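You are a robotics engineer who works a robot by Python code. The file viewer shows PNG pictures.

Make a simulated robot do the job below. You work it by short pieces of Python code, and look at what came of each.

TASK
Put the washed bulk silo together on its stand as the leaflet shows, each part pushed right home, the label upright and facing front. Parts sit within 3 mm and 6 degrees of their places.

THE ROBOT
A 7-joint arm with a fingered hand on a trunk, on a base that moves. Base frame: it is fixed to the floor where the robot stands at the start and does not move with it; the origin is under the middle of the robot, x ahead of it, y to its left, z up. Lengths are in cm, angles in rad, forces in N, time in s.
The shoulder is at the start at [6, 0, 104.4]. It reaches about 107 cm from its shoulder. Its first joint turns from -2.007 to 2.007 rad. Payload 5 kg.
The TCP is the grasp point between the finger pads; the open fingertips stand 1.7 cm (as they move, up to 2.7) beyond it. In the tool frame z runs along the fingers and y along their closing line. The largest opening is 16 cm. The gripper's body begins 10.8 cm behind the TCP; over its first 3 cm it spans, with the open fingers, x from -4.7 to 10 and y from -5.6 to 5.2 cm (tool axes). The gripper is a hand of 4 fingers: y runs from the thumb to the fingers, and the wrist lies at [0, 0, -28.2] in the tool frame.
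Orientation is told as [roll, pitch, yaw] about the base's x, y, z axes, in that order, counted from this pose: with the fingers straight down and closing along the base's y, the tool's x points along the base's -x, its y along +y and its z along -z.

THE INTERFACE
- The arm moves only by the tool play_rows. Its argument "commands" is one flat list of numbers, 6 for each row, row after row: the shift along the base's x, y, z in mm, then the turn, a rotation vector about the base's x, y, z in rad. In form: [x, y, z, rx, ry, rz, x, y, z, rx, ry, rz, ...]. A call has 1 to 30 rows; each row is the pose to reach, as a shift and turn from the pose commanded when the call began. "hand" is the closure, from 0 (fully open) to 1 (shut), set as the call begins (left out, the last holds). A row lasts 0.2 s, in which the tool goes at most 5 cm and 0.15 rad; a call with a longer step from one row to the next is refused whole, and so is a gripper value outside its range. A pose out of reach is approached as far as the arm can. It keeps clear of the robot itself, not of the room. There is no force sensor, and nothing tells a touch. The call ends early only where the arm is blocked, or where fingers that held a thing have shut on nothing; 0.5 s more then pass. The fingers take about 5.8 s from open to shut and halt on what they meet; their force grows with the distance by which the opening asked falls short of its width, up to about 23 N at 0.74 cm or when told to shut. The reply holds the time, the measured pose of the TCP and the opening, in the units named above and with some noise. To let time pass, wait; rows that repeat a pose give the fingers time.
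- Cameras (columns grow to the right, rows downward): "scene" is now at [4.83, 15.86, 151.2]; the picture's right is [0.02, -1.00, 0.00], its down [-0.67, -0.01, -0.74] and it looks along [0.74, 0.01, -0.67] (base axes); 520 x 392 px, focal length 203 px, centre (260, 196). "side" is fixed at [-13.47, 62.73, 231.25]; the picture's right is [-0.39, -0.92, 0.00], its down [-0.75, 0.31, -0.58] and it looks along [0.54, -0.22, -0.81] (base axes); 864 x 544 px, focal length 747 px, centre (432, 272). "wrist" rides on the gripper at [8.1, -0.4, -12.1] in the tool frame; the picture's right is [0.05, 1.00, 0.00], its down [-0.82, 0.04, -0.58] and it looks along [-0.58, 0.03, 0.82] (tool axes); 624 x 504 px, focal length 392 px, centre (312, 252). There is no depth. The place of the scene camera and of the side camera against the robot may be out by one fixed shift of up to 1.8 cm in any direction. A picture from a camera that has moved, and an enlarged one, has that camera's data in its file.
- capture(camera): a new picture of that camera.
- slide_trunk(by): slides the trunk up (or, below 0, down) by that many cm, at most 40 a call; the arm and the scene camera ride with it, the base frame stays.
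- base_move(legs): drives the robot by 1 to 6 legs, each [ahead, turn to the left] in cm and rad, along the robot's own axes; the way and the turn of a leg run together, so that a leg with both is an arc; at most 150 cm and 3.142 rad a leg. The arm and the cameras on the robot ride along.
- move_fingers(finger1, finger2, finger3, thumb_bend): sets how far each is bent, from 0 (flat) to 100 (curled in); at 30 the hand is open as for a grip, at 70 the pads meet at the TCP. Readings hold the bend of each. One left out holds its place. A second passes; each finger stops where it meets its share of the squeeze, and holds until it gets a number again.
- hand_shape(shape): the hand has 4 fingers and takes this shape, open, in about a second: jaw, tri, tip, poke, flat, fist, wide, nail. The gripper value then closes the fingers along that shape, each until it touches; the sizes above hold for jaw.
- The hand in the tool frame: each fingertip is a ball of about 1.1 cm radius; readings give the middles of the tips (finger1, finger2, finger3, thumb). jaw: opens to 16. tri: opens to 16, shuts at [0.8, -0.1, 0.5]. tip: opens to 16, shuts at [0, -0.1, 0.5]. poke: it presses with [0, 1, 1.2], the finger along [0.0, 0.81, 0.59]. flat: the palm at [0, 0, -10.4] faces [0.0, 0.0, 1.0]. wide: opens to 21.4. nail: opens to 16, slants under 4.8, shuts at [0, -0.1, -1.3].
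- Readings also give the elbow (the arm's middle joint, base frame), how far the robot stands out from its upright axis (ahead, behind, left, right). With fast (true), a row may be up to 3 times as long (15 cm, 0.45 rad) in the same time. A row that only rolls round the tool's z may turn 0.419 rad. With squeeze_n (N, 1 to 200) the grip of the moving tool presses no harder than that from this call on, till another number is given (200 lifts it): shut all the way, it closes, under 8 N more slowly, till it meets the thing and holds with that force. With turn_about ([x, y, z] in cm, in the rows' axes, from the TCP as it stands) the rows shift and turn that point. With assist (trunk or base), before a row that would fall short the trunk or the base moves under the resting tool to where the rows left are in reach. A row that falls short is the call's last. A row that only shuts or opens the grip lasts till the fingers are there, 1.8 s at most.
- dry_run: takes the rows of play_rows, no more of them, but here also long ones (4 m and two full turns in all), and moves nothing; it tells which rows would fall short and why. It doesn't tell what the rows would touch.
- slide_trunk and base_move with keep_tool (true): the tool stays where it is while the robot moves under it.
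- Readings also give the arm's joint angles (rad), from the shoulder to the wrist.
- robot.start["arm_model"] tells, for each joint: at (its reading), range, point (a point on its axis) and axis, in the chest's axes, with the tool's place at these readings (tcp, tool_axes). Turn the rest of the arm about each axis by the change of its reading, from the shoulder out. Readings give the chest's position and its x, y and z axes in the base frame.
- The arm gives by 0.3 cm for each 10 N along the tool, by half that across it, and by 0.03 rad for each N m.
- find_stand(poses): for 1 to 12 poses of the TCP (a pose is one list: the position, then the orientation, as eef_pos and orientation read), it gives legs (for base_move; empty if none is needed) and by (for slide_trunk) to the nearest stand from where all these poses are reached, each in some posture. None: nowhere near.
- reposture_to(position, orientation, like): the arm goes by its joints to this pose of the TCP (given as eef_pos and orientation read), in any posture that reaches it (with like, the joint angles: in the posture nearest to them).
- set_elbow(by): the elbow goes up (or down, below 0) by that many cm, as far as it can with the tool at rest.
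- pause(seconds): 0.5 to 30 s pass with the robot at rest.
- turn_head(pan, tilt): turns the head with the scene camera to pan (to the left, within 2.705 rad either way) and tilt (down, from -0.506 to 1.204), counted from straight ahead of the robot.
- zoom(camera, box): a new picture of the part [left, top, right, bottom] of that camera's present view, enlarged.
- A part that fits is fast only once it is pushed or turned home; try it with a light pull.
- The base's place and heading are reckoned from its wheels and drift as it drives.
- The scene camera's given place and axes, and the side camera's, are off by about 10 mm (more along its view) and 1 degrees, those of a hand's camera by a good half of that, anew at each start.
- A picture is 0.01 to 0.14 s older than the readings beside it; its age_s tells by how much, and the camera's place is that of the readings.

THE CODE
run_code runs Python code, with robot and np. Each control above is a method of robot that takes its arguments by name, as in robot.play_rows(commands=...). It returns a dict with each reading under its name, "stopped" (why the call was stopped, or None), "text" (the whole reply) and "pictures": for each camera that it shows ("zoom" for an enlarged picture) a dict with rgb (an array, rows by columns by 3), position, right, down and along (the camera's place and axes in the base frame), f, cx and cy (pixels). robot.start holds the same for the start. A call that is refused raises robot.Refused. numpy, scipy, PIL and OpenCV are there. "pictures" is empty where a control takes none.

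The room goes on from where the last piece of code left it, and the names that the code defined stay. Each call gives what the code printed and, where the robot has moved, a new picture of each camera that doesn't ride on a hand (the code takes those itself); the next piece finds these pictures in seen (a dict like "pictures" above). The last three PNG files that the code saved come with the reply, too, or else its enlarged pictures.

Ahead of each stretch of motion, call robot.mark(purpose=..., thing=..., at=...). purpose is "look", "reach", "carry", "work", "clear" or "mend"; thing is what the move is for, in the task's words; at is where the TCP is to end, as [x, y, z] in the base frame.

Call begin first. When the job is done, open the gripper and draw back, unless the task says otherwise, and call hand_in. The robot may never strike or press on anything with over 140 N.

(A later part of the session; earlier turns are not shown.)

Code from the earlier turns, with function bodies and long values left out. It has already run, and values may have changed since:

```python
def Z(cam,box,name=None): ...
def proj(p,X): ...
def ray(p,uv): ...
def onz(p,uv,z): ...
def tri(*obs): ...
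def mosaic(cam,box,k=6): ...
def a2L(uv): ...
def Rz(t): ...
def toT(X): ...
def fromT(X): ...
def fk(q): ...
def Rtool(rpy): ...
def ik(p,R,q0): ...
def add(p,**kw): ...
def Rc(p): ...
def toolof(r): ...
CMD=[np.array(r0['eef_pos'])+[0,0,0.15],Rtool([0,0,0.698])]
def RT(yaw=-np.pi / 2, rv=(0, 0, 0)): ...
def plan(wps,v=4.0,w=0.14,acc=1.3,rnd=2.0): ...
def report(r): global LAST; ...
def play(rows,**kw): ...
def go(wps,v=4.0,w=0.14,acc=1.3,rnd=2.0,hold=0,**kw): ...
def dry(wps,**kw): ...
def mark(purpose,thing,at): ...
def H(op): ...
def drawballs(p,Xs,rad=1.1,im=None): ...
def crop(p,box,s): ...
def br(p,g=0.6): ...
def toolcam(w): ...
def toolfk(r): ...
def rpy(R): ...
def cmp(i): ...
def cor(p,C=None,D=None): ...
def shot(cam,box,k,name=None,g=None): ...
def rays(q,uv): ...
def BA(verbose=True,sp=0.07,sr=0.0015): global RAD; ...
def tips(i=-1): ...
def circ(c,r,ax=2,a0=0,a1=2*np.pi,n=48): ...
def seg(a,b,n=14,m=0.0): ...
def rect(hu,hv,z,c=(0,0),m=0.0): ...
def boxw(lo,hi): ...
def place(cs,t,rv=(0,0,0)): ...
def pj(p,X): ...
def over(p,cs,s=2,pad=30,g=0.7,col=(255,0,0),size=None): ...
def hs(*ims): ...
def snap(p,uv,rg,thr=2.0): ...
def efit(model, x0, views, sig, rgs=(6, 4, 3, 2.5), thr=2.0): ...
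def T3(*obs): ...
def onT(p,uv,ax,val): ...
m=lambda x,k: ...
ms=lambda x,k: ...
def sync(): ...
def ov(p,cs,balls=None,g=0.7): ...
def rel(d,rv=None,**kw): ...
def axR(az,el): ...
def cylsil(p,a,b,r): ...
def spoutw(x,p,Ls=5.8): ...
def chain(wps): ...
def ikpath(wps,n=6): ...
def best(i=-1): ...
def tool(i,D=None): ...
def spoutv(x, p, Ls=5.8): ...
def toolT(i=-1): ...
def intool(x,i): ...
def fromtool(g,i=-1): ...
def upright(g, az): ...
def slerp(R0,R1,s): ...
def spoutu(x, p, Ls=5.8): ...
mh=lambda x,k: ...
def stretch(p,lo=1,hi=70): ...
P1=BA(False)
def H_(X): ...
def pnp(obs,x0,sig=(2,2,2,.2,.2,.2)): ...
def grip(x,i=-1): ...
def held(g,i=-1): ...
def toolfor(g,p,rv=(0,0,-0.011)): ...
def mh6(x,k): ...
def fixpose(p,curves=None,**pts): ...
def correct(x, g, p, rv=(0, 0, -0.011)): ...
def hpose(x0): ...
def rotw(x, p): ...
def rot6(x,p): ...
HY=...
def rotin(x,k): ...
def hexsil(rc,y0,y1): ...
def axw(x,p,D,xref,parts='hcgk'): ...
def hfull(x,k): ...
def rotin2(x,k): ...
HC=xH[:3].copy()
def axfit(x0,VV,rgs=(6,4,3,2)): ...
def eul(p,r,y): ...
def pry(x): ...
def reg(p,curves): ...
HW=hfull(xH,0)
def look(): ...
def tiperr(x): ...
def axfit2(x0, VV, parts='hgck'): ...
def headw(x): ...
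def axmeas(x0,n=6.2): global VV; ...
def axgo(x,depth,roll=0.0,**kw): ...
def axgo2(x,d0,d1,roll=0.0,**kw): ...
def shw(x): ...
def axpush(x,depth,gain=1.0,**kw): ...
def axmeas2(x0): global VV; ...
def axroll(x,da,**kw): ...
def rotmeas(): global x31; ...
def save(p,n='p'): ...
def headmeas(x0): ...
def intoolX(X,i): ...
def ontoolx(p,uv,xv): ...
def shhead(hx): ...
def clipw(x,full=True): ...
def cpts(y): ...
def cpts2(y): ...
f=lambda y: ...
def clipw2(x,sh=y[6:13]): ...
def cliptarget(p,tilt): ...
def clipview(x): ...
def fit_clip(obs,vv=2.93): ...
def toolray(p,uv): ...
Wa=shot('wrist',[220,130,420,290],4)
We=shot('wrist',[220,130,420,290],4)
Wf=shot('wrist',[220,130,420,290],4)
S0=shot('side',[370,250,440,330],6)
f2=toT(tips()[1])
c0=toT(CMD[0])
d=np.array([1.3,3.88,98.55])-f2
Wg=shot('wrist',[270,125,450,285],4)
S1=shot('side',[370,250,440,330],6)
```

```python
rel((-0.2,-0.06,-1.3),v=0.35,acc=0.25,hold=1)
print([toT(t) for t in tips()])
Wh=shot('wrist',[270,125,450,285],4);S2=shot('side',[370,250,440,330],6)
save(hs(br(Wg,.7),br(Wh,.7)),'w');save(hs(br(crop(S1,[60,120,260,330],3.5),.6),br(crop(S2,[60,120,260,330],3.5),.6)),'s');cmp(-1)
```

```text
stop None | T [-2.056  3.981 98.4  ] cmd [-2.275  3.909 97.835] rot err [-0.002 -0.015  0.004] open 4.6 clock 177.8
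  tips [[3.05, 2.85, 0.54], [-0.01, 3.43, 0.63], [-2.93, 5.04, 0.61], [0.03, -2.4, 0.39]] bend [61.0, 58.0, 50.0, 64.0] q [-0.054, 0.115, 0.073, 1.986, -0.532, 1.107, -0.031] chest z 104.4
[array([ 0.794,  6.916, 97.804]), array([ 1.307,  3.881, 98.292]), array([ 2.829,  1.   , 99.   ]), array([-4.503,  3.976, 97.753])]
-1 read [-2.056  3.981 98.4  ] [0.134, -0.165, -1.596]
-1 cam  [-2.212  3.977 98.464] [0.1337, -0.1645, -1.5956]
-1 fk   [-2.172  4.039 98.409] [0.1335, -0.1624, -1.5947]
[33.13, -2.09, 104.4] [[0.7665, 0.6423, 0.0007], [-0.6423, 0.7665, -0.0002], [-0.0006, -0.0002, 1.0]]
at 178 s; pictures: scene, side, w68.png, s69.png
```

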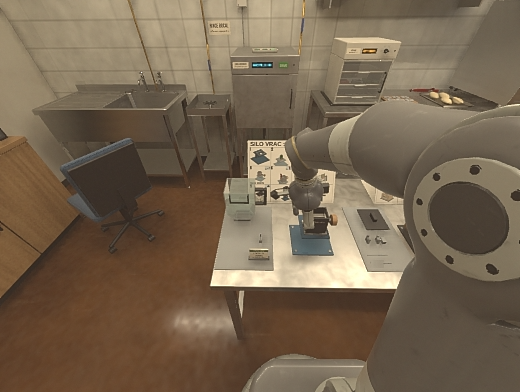

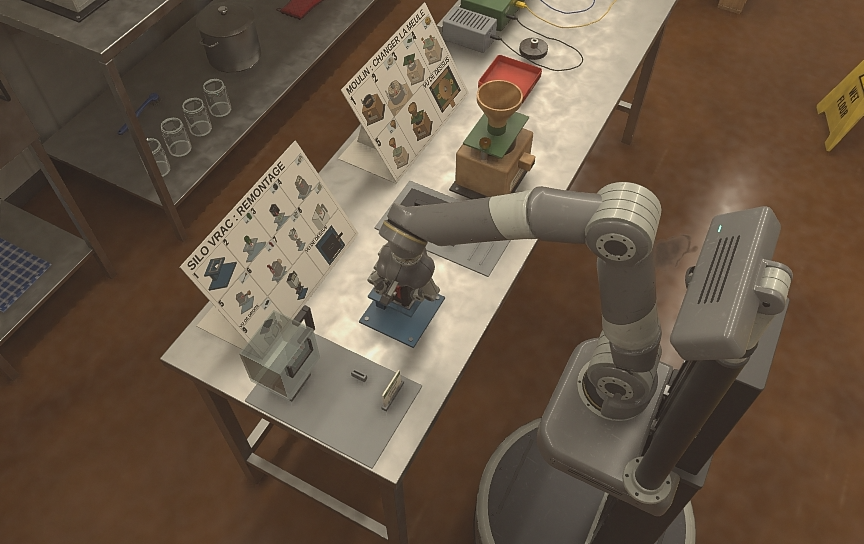

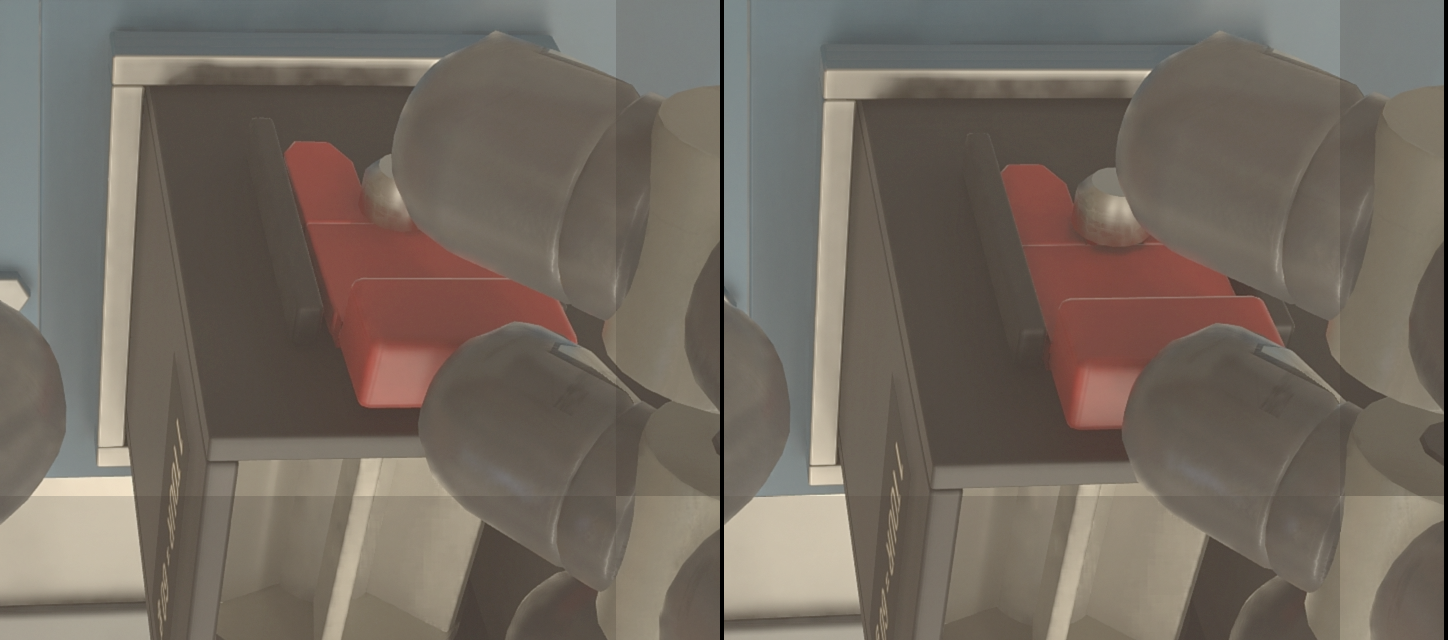

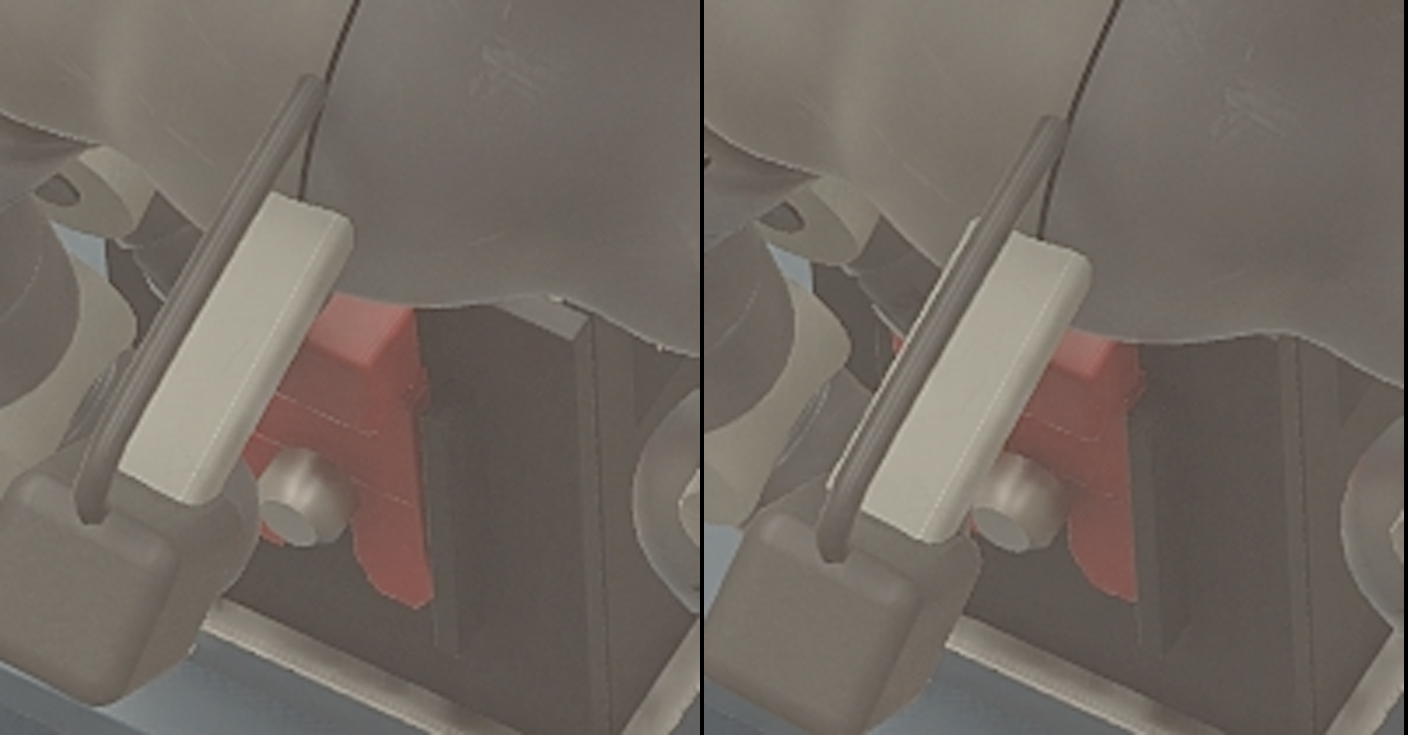

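```python
c0=toT(CMD[0])
mark('work','red clip',(0.8,3.88,97.3))
go([c0+(0,0,1.4),(0.75,3.95,99.2),(0.8,3.88,97.3)],v=1.2,acc=0.6,rnd=0.5,squeeze_n=4)
print([toT(t) for t in tips()])
Wi=shot('wrist',[220,130,420,290],4);S0=shot('side',[370,250,440,330],6)
report(robot.move_fingers(finger2=66,thumb_bend=66))
print([toT(t) for t in tips()])
Wj=shot('wrist',[220,130,420,290],4);S1=shot('side',[370,250,440,330],6)
save(hs(br(Wi,.7),br(Wj,.7)),'w');save(hs(br(crop(S0,[60,120,260,330],3.5),.6),br(crop(S1,[60,120,260,330],3.5),.6)),'s')
```

```text
stop None | T [ 0.783  3.919 97.21 ] cmd [ 0.8   3.88 97.3 ] rot err [-0.001  0.005  0.001] open 4.6 clock 179.8
  tips [[3.05, 2.85, 0.54], [-0.1, 3.6, 0.57], [-2.93, 5.04, 0.61], [0.03, -2.4, 0.39]] bend [61.0, 57.0, 50.0, 64.0] q [-0.052, 0.206, 0.068, 1.897, -0.541, 1.126, -0.042] chest z 104.39
[array([ 3.691,  6.782, 96.571]), array([ 4.363,  3.667, 97.143]), array([ 5.73 ,  0.861, 97.73 ]), array([-1.615,  3.86 , 96.626])]
stop None | T [ 0.797  3.92  97.21 ] cmd [ 0.8   3.88 97.3 ] rot err [-0.001  0.005  0.001] open 4.27 clock 181.1
  tips [[3.05, 2.85, 0.54], [0.01, 3.27, 0.77], [-2.93, 5.04, 0.61], [-0.08, -1.99, 0.36]] bend [61.0, 58.0, 50.0, 66.0] q [-0.052, 0.208, 0.068, 1.897, -0.541, 1.126, -0.042] chest z 104.39
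[array([ 3.702,  6.784, 96.523]), array([ 4.07 ,  3.745, 96.844]), array([ 5.74 ,  0.862, 97.681]), array([-1.204,  3.756, 96.675])]
at 181 s; pictures: scene, side, w70.png, s71.png
```

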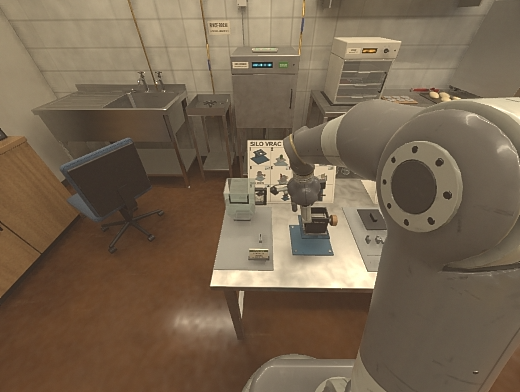

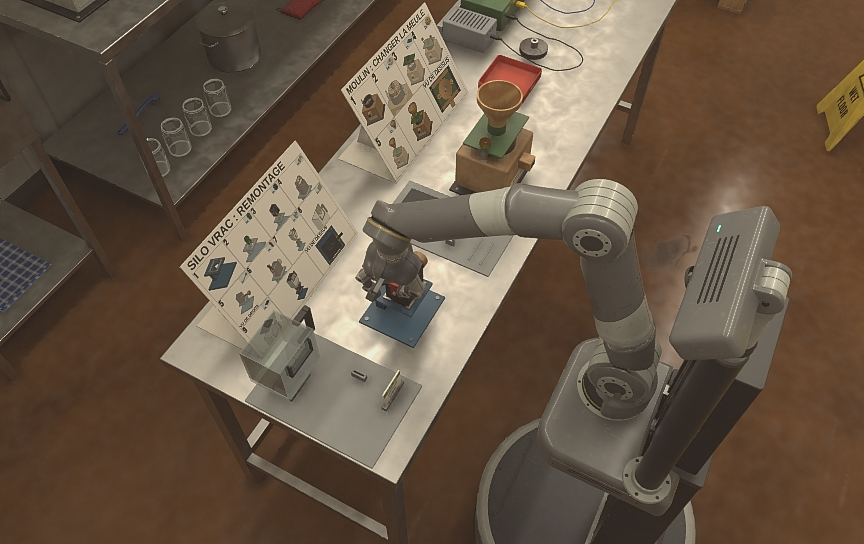

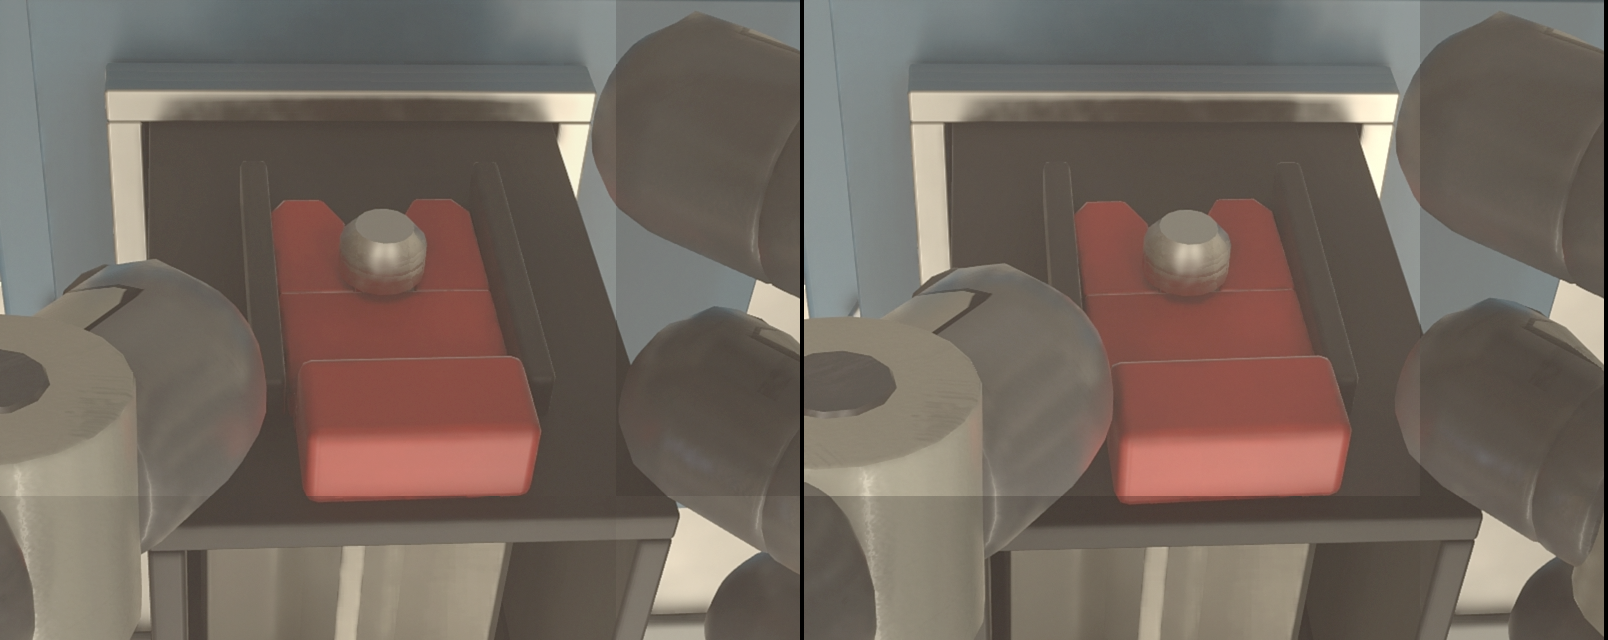

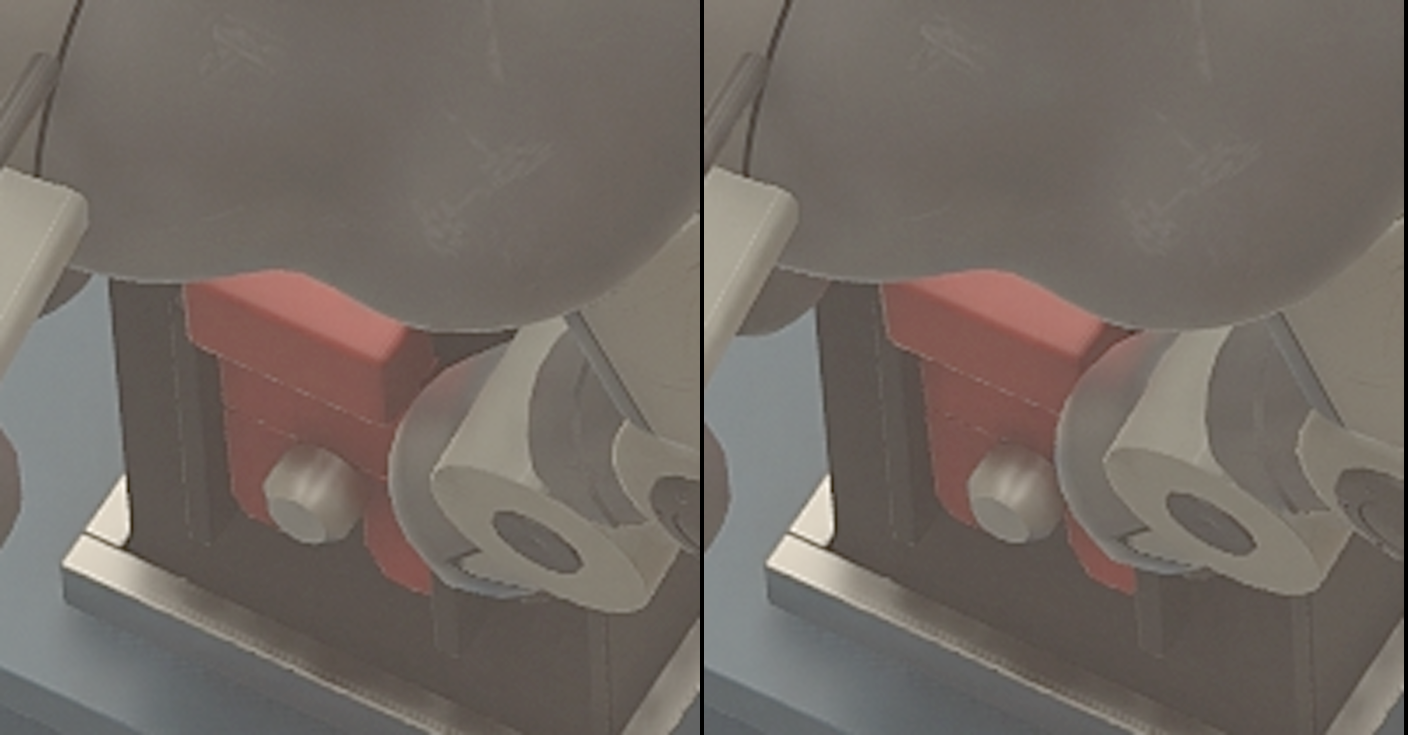

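```python
report(robot.move_fingers(finger2=66,thumb_bend=67))
print([toT(t) for t in tips()])
Wi=shot('wrist',[220,130,420,290],4);S0=shot('side',[370,250,440,330],6)
if LAST['fingertips'][1][1]<2.85:
    rel((0,0.12,0.4),v=0.2,acc=0.2)
    print([toT(t) for t in tips()])
Wj=shot('wrist',[220,130,420,290],4);S1=shot('side',[370,250,440,330],6)
save(hs(br(Wi,.7),br(Wj,.7)),'w');save(hs(br(crop(S0,[60,120,260,330],3.5),.6),br(crop(S1,[60,120,260,330],3.5),.6)),'s')
```

```text
stop None | T [ 0.76   3.938 97.21 ] cmd [ 0.8   3.88 97.3 ] rot err [-0.001  0.005  0.001] open 4.12 clock 182.1
  tips [[3.05, 2.85, 0.54], [-0.04, 2.78, 0.68], [-2.93, 5.04, 0.61], [0.0, -1.81, 0.41]] bend [61.0, 61.0, 50.0, 67.0] q [-0.052, 0.206, 0.068, 1.897, -0.541, 1.126, -0.042] chest z 104.39
[array([ 3.682,  6.796, 96.572]), array([ 3.552,  3.726, 96.935]), array([ 5.719,  0.874, 97.732]), array([-1.038,  3.839, 96.68 ])]
stop None | T [ 0.794  4.104 97.77 ] cmd [ 0.8  4.  97.7] rot err [-0.001  0.005  0.001] open 4.13 clock 183.4
  tips [[3.05, 2.85, 0.54], [0.12, 2.71, 0.77], [-2.93, 5.04, 0.61], [0.06, -1.88, 0.38]] bend [61.0, 61.0, 50.0, 67.0] q [-0.054, 0.202, 0.068, 1.89, -0.543, 1.138, -0.045] chest z 104.39
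[array([ 3.75 ,  6.963, 97.06 ]), array([ 3.563,  4.036, 97.298]), array([ 5.785,  1.04 , 98.218]), array([-1.042,  4.07 , 97.171])]
at 183 s; pictures: scene, side, w72.png, s73.png
```

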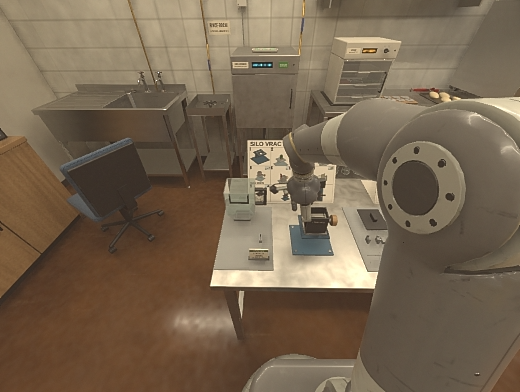

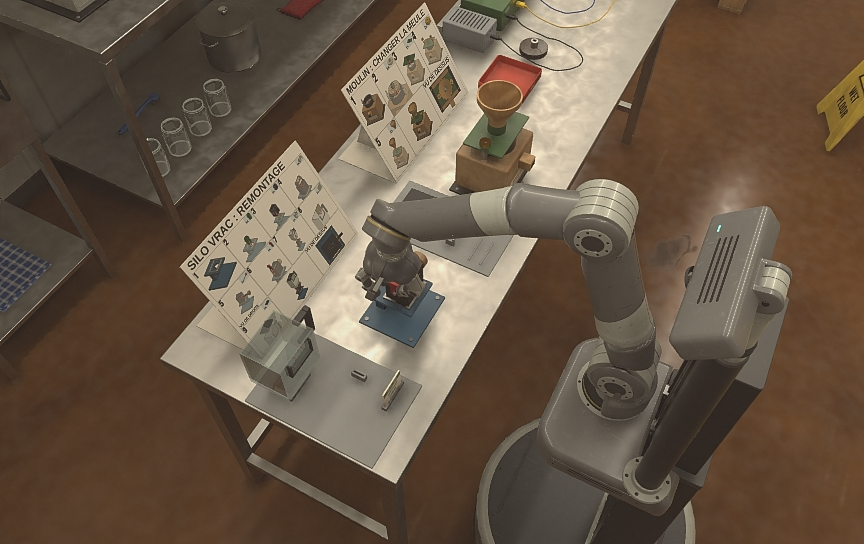

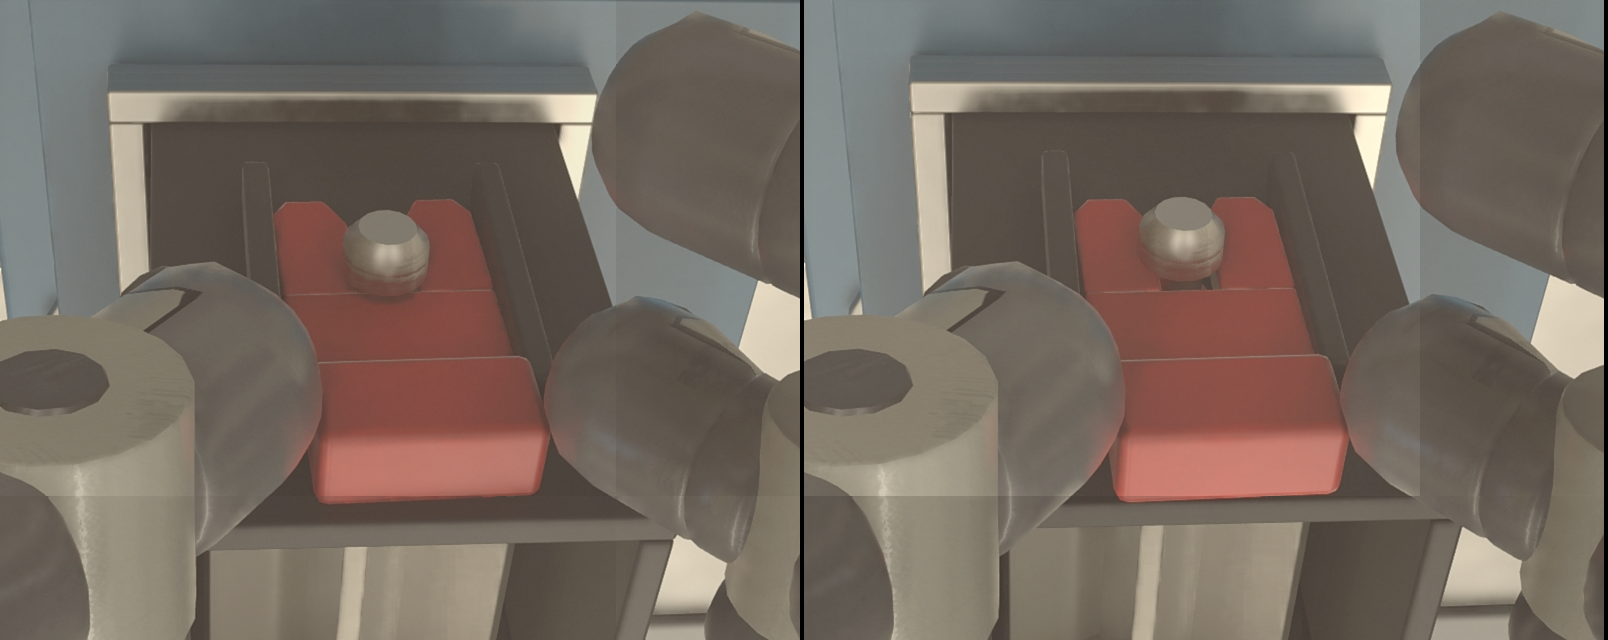

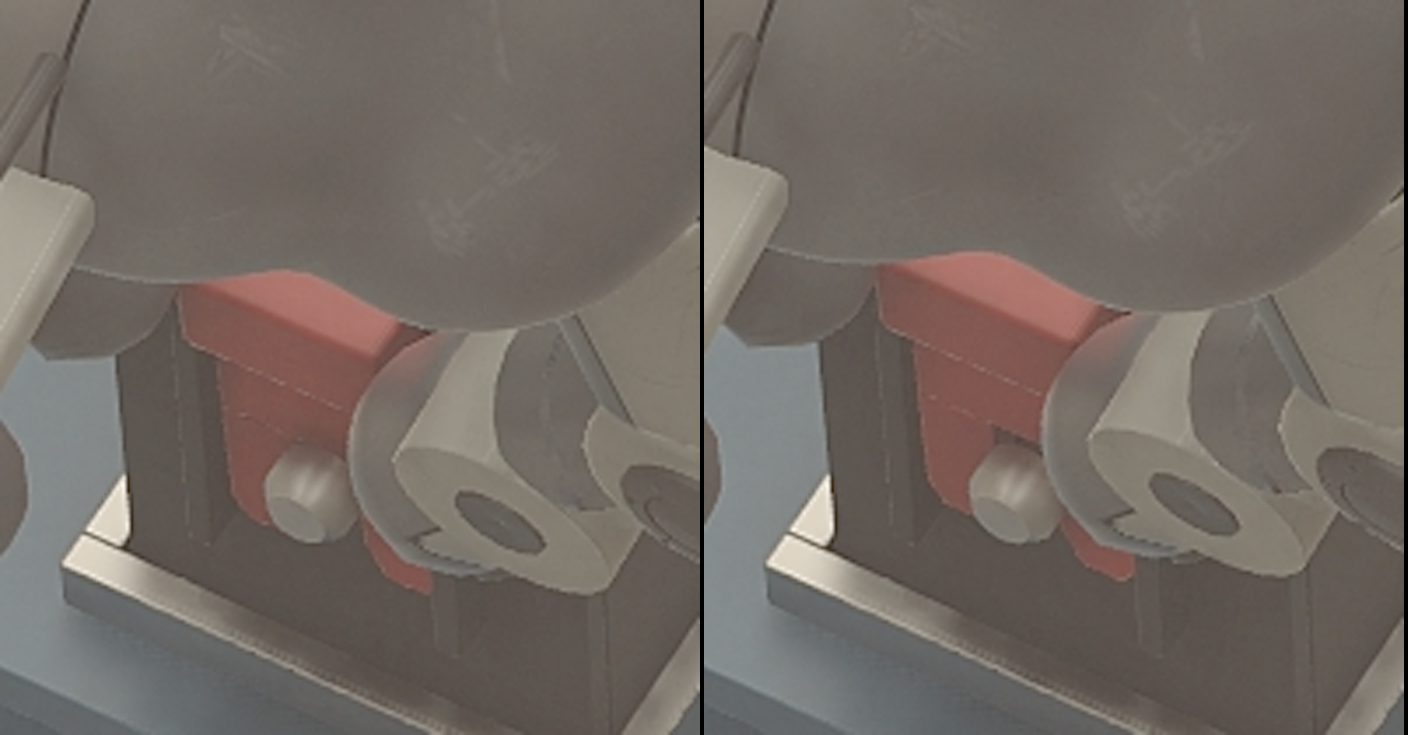

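```python
rel((-0.06,0.17,-0.5),v=0.25,acc=0.2)
print([toT(t) for t in tips()])
Wi=shot('wrist',[220,130,420,290],4);S0=shot('side',[370,250,440,330],6)
mark('clear','red clip',toT(CMD[0])+(0,0,5))
report(robot.move_fingers(finger2=55,thumb_bend=60))
Wj=shot('wrist',[220,130,420,290],4);S1=shot('side',[370,250,440,330],6)
save(hs(br(Wi,.7),br(Wj,.7)),'w');save(hs(br(crop(S0,[60,120,260,330],3.5),.6),br(crop(S1,[60,120,260,330],3.5),.6)),'s')
SH=shot('side',[232,298,330,408],6);CH=shot('scene',[215,172,275,228],8)
save(hs(br(crop(SH,[0,0,588,660],1.4),.7),br(crop(CH,[0,0,480,448],2),.7)),'h')
```

```text
stop None | T [ 0.833  4.229 97.31 ] cmd [ 0.74  4.17 97.2 ] rot err [-0.001  0.005  0.001] open 4.13 clock 184.4
  tips [[3.05, 2.85, 0.54], [0.12, 2.71, 0.77], [-2.93, 5.04, 0.61], [0.08, -1.87, 0.46]] bend [61.0, 61.0, 50.0, 68.0] q [-0.058, 0.208, 0.07, 1.899, -0.541, 1.124, -0.035] chest z 104.39
[array([ 3.708,  7.145, 96.517]), array([ 3.525,  4.218, 96.756]), array([ 5.75 ,  1.224, 97.672]), array([-1.061,  4.254, 96.553])]
stop None | T [ 0.826  4.221 97.31 ] cmd [ 0.74  4.17 97.2 ] rot err [-0.001  0.005  0.001] open 4.65 clock 185.7
  tips [[3.05, 2.85, 0.54], [-0.09, 2.95, 0.63], [-2.93, 5.04, 0.61], [0.02, -2.44, 0.49]] bend [61.0, 60.0, 50.0, 63.0] q [-0.058, 0.208, 0.07, 1.899, -0.541, 1.124, -0.035] chest z 104.39
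at 186 s; pictures: scene, side, w74.png, s75.png, h76.png
```

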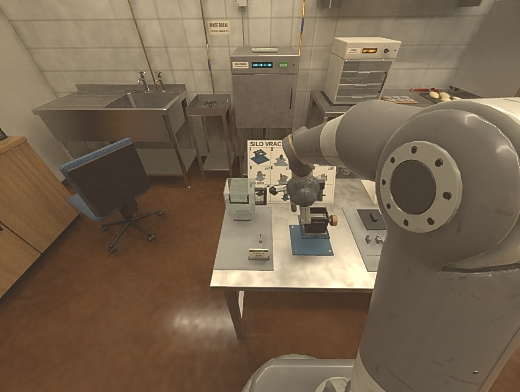

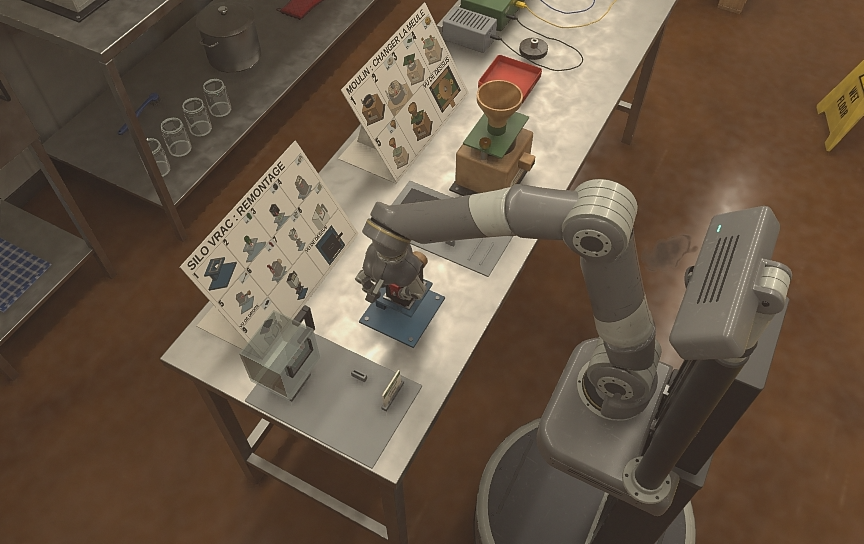

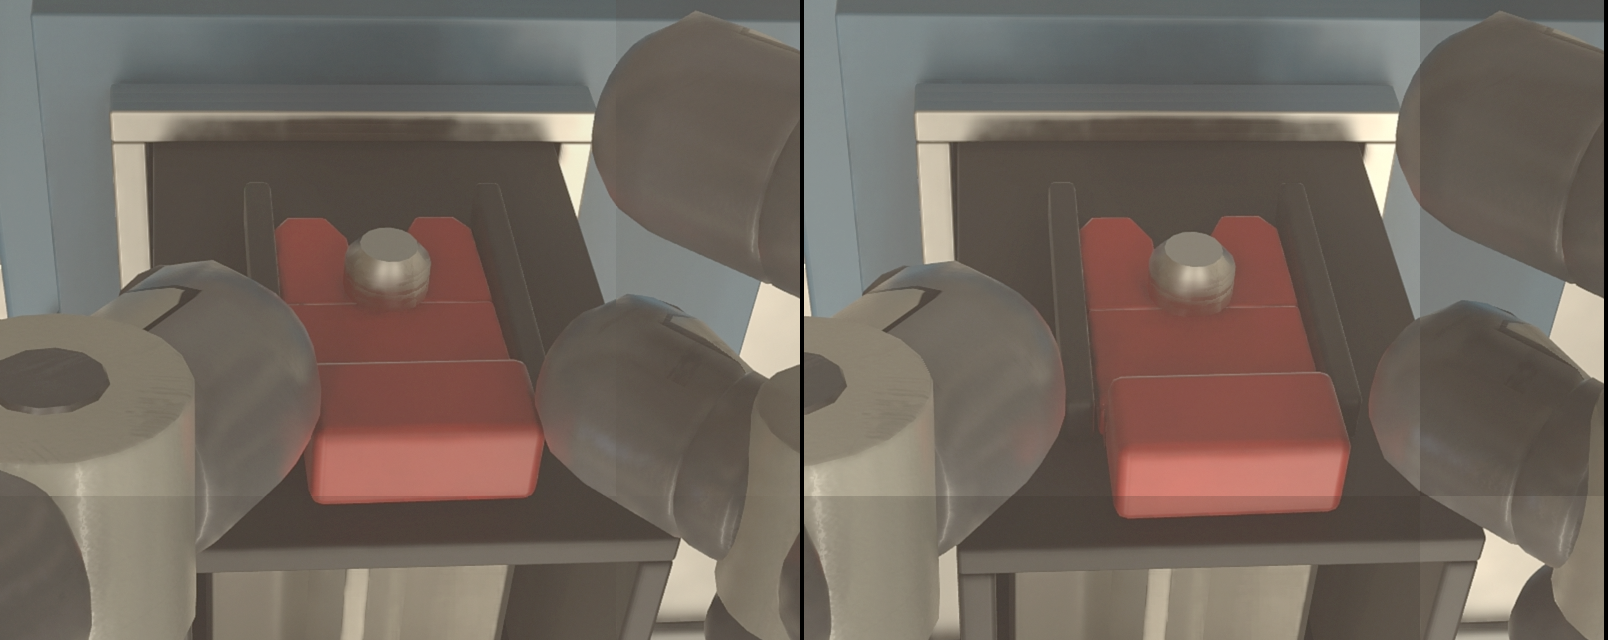

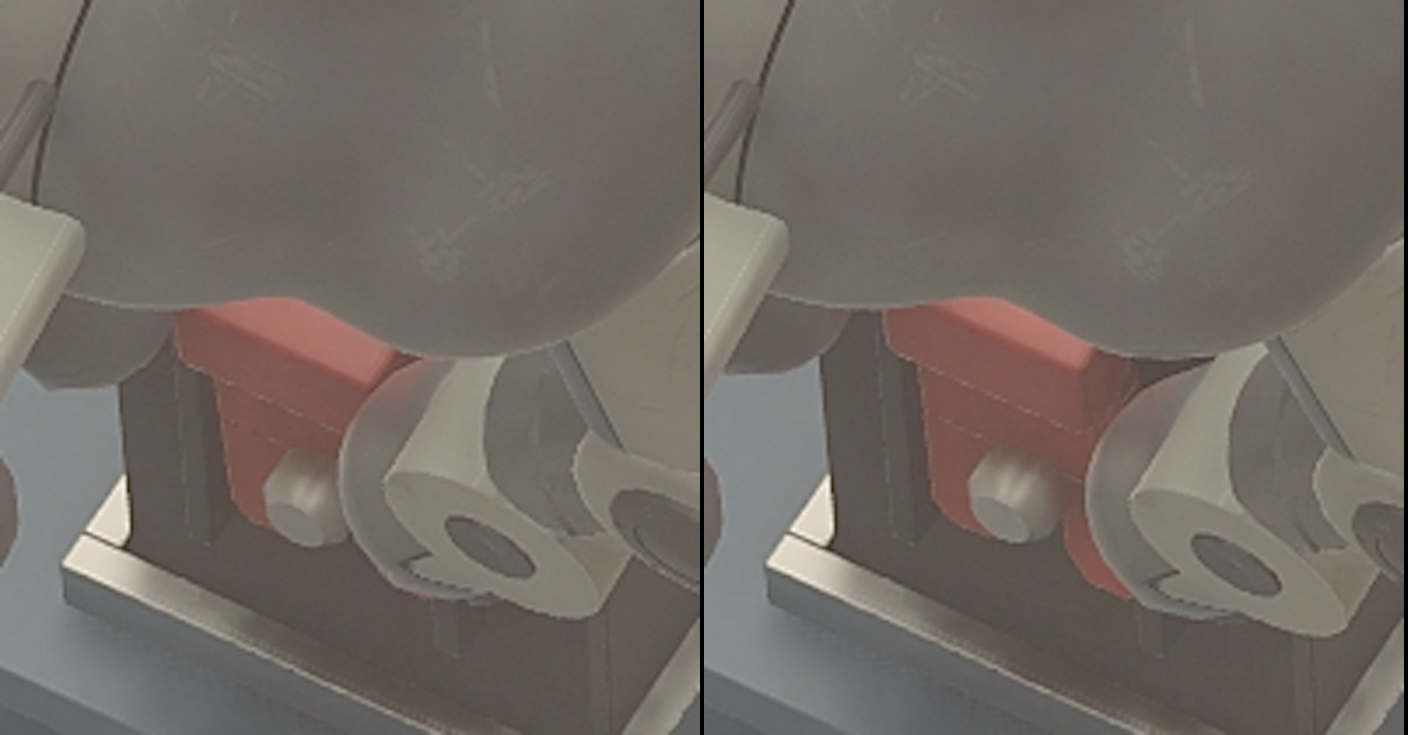

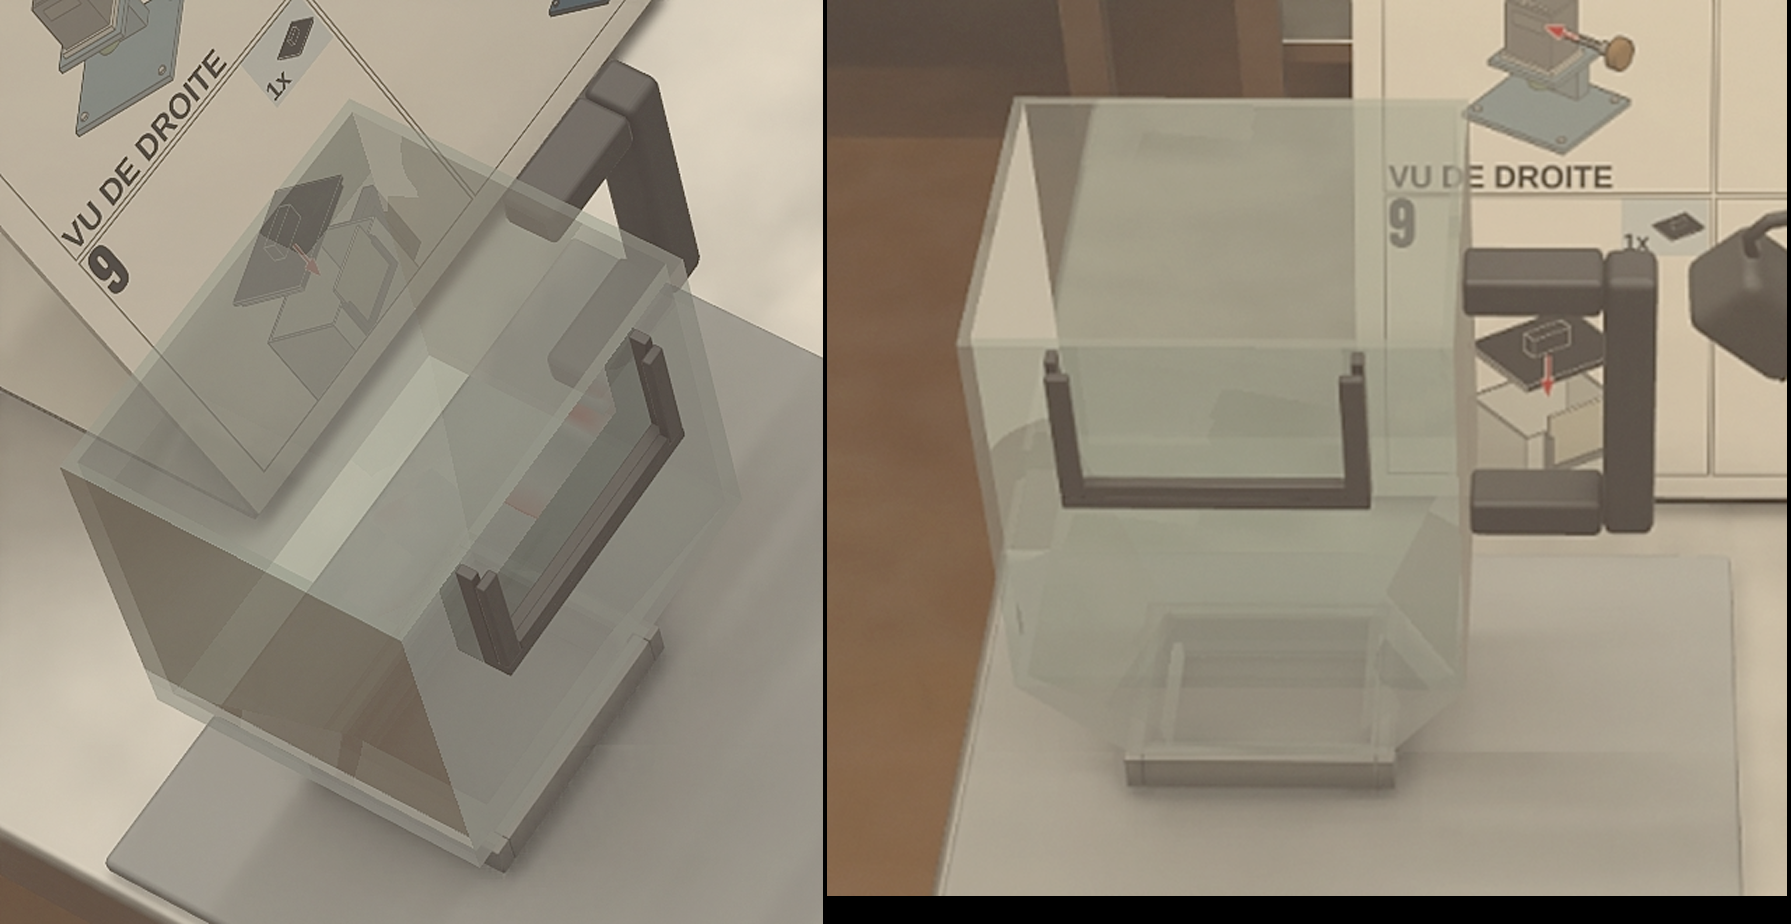

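```python
SH2=crop(SH,[0,0,588,660],1.4);CH2=crop(CH,[0,0,480,448],2)
HP={}
for k,(a,b) in dict(BL=((60,468),(187,97)),BR=((351,99),(643,99)),FR=((683,259),(635,347)),FL=((401,642),(130,346)),bFL=((479,865),(188,687)),bFR=((742,497),(633,688)),
   hoL=((509,676),(236,508)),hoR=((685,434),(543,508)),haBR=((617,58),(830,250)),haBL=((585,92),(778,250)),haFRb=((700,262),(827,534)),rimFLb=((505,876),(301,786)),rimFL=((497,850),(298,760)),rimFR=((657,624),(569,762)),
   postL=((456,571),(219,351)),postR=((636,327),(537,352)),stripL=((484,593),(220,379)),stripR=((663,349),(537,380))).items():
    HP[k],e=T3((SH2,a),(CH2,b));print(k,HP[k],e)
for n in['W12','W15','W16','W47']:
    p=globals()[n];print(n,p['rgb'].shape,toT(cor(p)['position']),pj(p,np.array([[15,28,82.]])))
save(br(crop(CH,[60,270,350,420],5),.8),'n')
```

```text
BL [20.097 33.81  98.792] [0.01, 0.01]
BR [19.973 21.766 98.772] [0.02, 0.02]
FR [10.136 21.757 98.635] [0.08, 0.08]
FL [10.162 33.904 98.74 ] [0.0, 0.0]
bFL [10.162 33.874 86.757] [0.05, 0.05]
bFR [ 9.876 21.998 87.041] [0.08, 0.08]
hoL [ 9.388 31.745 94.063] [0.01, 0.01]
hoR [ 9.234 24.082 94.19 ] [0.0, 0.0]
haBR [15.455 16.911 97.314] [0.04, 0.04]
haBL [15.581 18.197 97.272] [0.03, 0.03]
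haFRb [14.319 16.885 88.244] [0.05, 0.05]
rimFLb [11.985 31.681 80.597] [0.03, 0.03]
rimFL [12.047 31.609 81.737] [0.06, 0.06]
rimFR [12.051 24.016 81.617] [0.04, 0.04]
postL [10.078 31.725 98.684] [0.03, 0.03]
postR [ 9.993 24.049 98.697] [0.02, 0.02]
stripL [ 9.377 31.706 98.323] [0.05, 0.05]
stripR [ 9.254 24.071 98.386] [0.05, 0.05]
W12 (900, 900, 3) [ -7.902  -8.468 106.575] [[209.473  62.682]]
W15 (1008, 1248, 3) [ -5.287  39.25  106.952] [[1195.439  377.198]]
W16 (1100, 1150, 3) [ -4.762  39.145 101.078] [[1369.935  589.176]]
W47 (1100, 1310, 3) [  1.397  28.587 102.075] [[1314.827   34.158]]
at 186 s; pictures: n77.png
```

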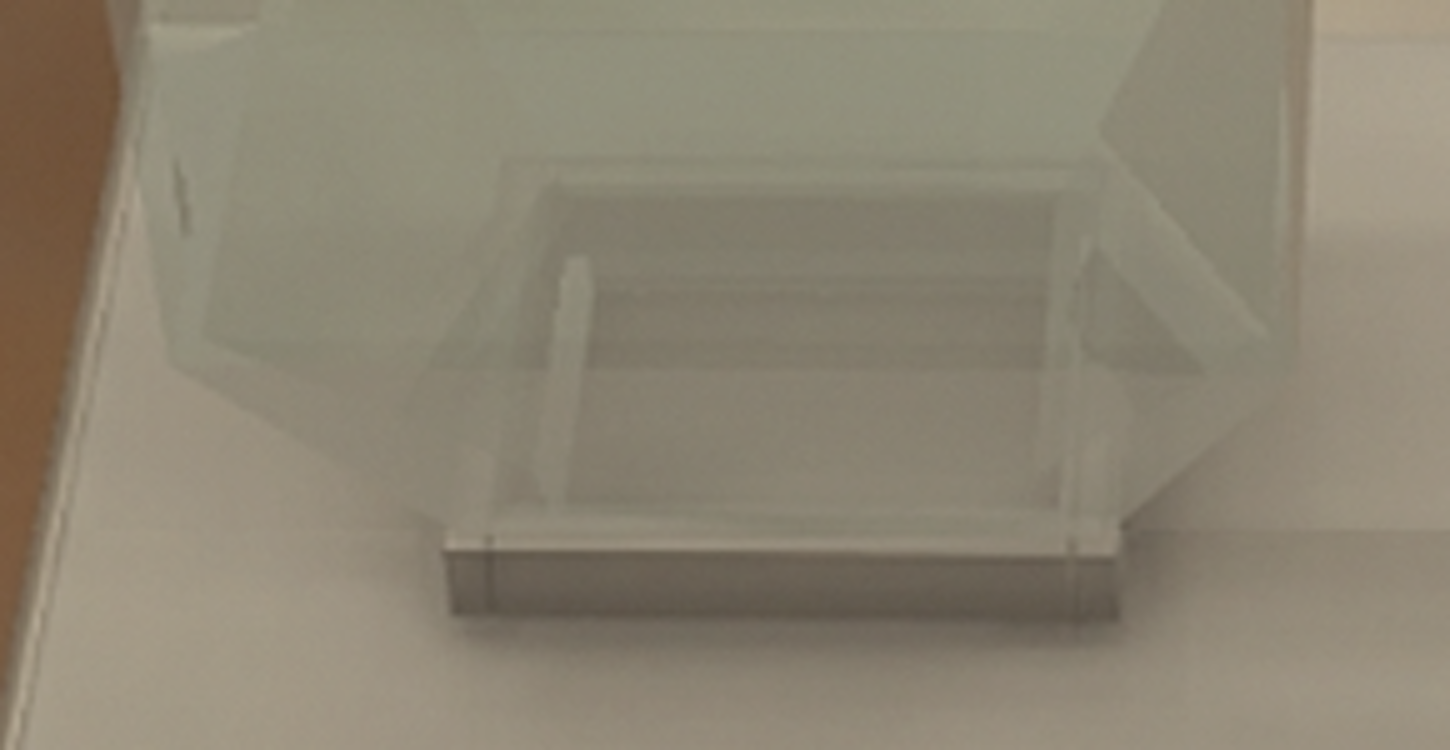

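```python
Wr=shot('wrist',[240,250,400,380],5);save(br(Wr,.7),'r')
Cr=shot('scene',[300,200,350,240],8);reg(Cr,HW);save(br(crop(Cr,[0,0,400,320],2.5),.7),'c')
print(robot.start['arm_model'])
```

```text
reg [ 0.118 -0.048]
{'at': [0.59428, 0.28205, 0.09076, 1.54723, -0.48607, 1.56451, -2.53282], 'range': [[-1.95477, 1.95477], [-0.31416, 2.70526], [-2.56563, 2.56563], [0.03491, 2.56563], [-2.86234, 2.86234], [-2.86234, 2.86234], [-3.00197, 3.00197]], 'point': [[6.0, 0.0, -9.99], [5.99, 0.0, 0.01], [8.67, -1.8, 11.15], [18.25, -7.84, 36.07], [29.75, -14.25, 36.69], [52.44, -26.66, 29.89], [52.44, -26.65, 22.89]], 'axis': [[0.0, 0.0, -1.0], [0.5599, 0.8286, 0.0], [0.2305, -0.1558, 0.9605], [0.4855, 0.8739, 0.0252], [0.8485, -0.4641, -0.2544], [0.7109, 0.4956, -0.499], [0.001, 0.0009, -1.0]], 'slides': [False, False, False, False, False, False, False], 'tcp': [52.46, -26.64, 1.72], 'tool_axes': [[-1.0, 0.0001, -0.001], [0.0001, 1.0, 0.0009], [0.001, 0.0009, -1.0]]}
at 186 s; pictures: r78.png, c79.png
```

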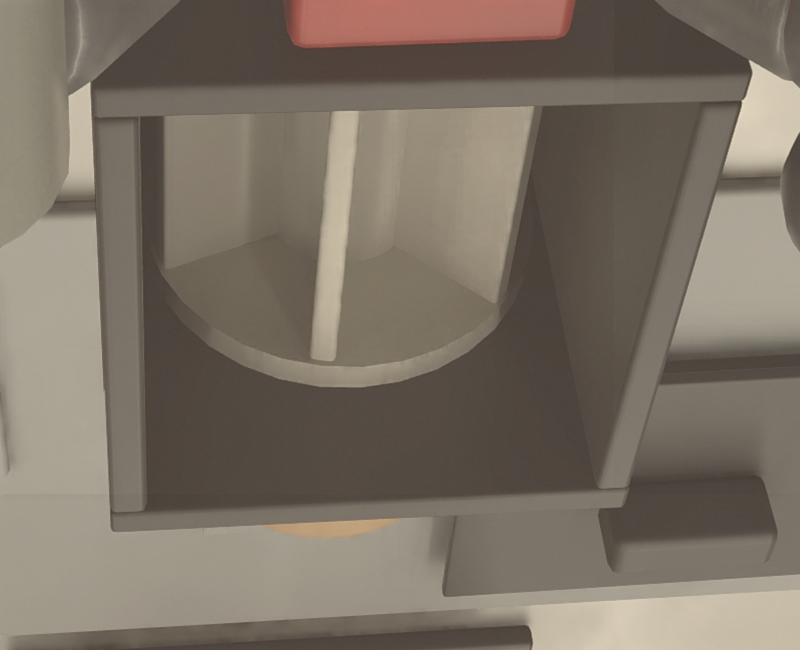

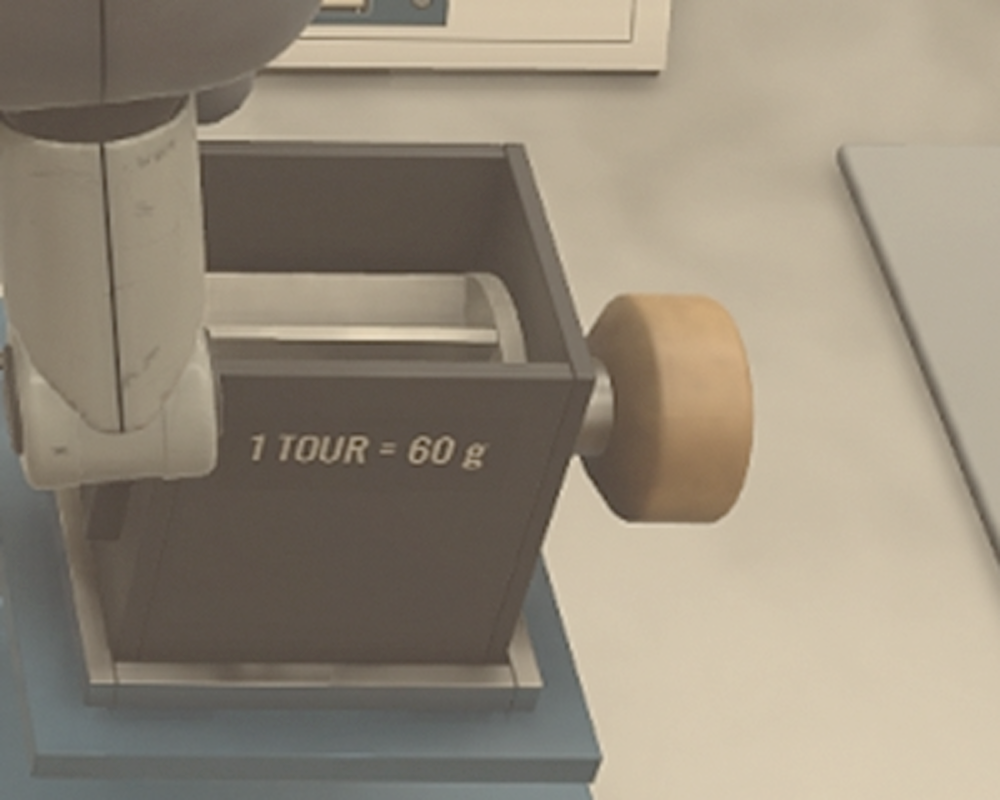

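```python
P1['HinBR']=fromT(HC+Rz(HY)@np.array([2.516,-3.21,0]))
fixpose(Wr,None,HinFL=(139,117),HinBL=(702,101),HinFR=(146,510),HinBR=(598,489))
for vv in(-3.6,-3.85):
    P=np.array([onT(Wr,uv,1,vv) for uv in[(161,268),(322,359),(499,302)]]);c=(P[0]+P[2])/2
    print((P-HC)@Rz(HY),'roll',np.arctan2(-(P[2,2]-P[0,2]),P[2,0]-P[0,0]),np.arctan2(P[1,0]-c[0],P[1,2]-c[2]))
print((onT(Wr,(345,112),2,95.85)-HC)@Rz(HY),(onT(Wr,(322,359),2,95.85)-HC)@Rz(HY))
```

```text
pose fix [ 0.043  0.077 -0.033 -0.     0.    -0.003] rms 0.99
[[-2.28  -2.626 -2.887]
 [-0.489 -2.594 -1.475]
 [ 1.655 -2.555 -2.15 ]] roll -0.1849888081770686 -0.16821695695846017
[[-2.276 -2.876 -3.082]
 [-0.461 -2.843 -1.651]
 [ 1.713 -2.804 -2.335]] roll -0.18498880817706675 -0.16821695695846134
[-0.478  1.538 -1.507] [-0.484 -2.638 -1.507]
at 186 s; pictures: none, as the robot has not moved
```

```python
f1=toT(tips()[0]);c0=toT(CMD[0]);d=np.array([0.85,-7.65,97.35])-f1;print(c0+d)
mark('reach','axle knob',c0+d+(0,0,-0.6))
go([c0+(0,0.1,3.6),c0+d+(0,1,2.7),c0+d],v=2.6,acc=0.8,rnd=1.0,squeeze_n=200)
print([toT(t) for t in tips()])
Wr=shot('wrist',[230,0,530,230],3);S=shot('side',[370,220,470,320],6);C=shot('scene',[290,195,360,245],8);reg(C,HW)
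save(br(Wr,.7),'w');save(hs(br(S,.7),br(crop(C,[0,0,560,400],1.7),.7)),'s')
```

```text
[ -2.202 -10.644  98.07 ]
stop None | T [ -2.196 -10.523  98.01 ] cmd [ -2.202 -10.644  98.07 ] rot err [0.001 0.003 0.001] open 5.36 clock 188.4
  tips [[3.05, 2.85, 0.54], [-0.05, 4.04, 0.64], [-2.93, 5.04, 0.61], [0.04, -3.31, 0.44]] bend [61.0, 55.0, 50.0, 60.0] q [0.148, 0.141, -0.061, 1.962, -0.449, 1.054, -0.38] chest z 104.39
[array([ 0.706, -7.695, 97.327]), array([  1.826, -10.776,  97.867]), array([  2.748, -13.617,  98.477]), array([ -5.497, -10.616,  97.213])]
reg [ 0.048 -0.016]
at 188 s; pictures: scene, side, w80.png, s81.png
```

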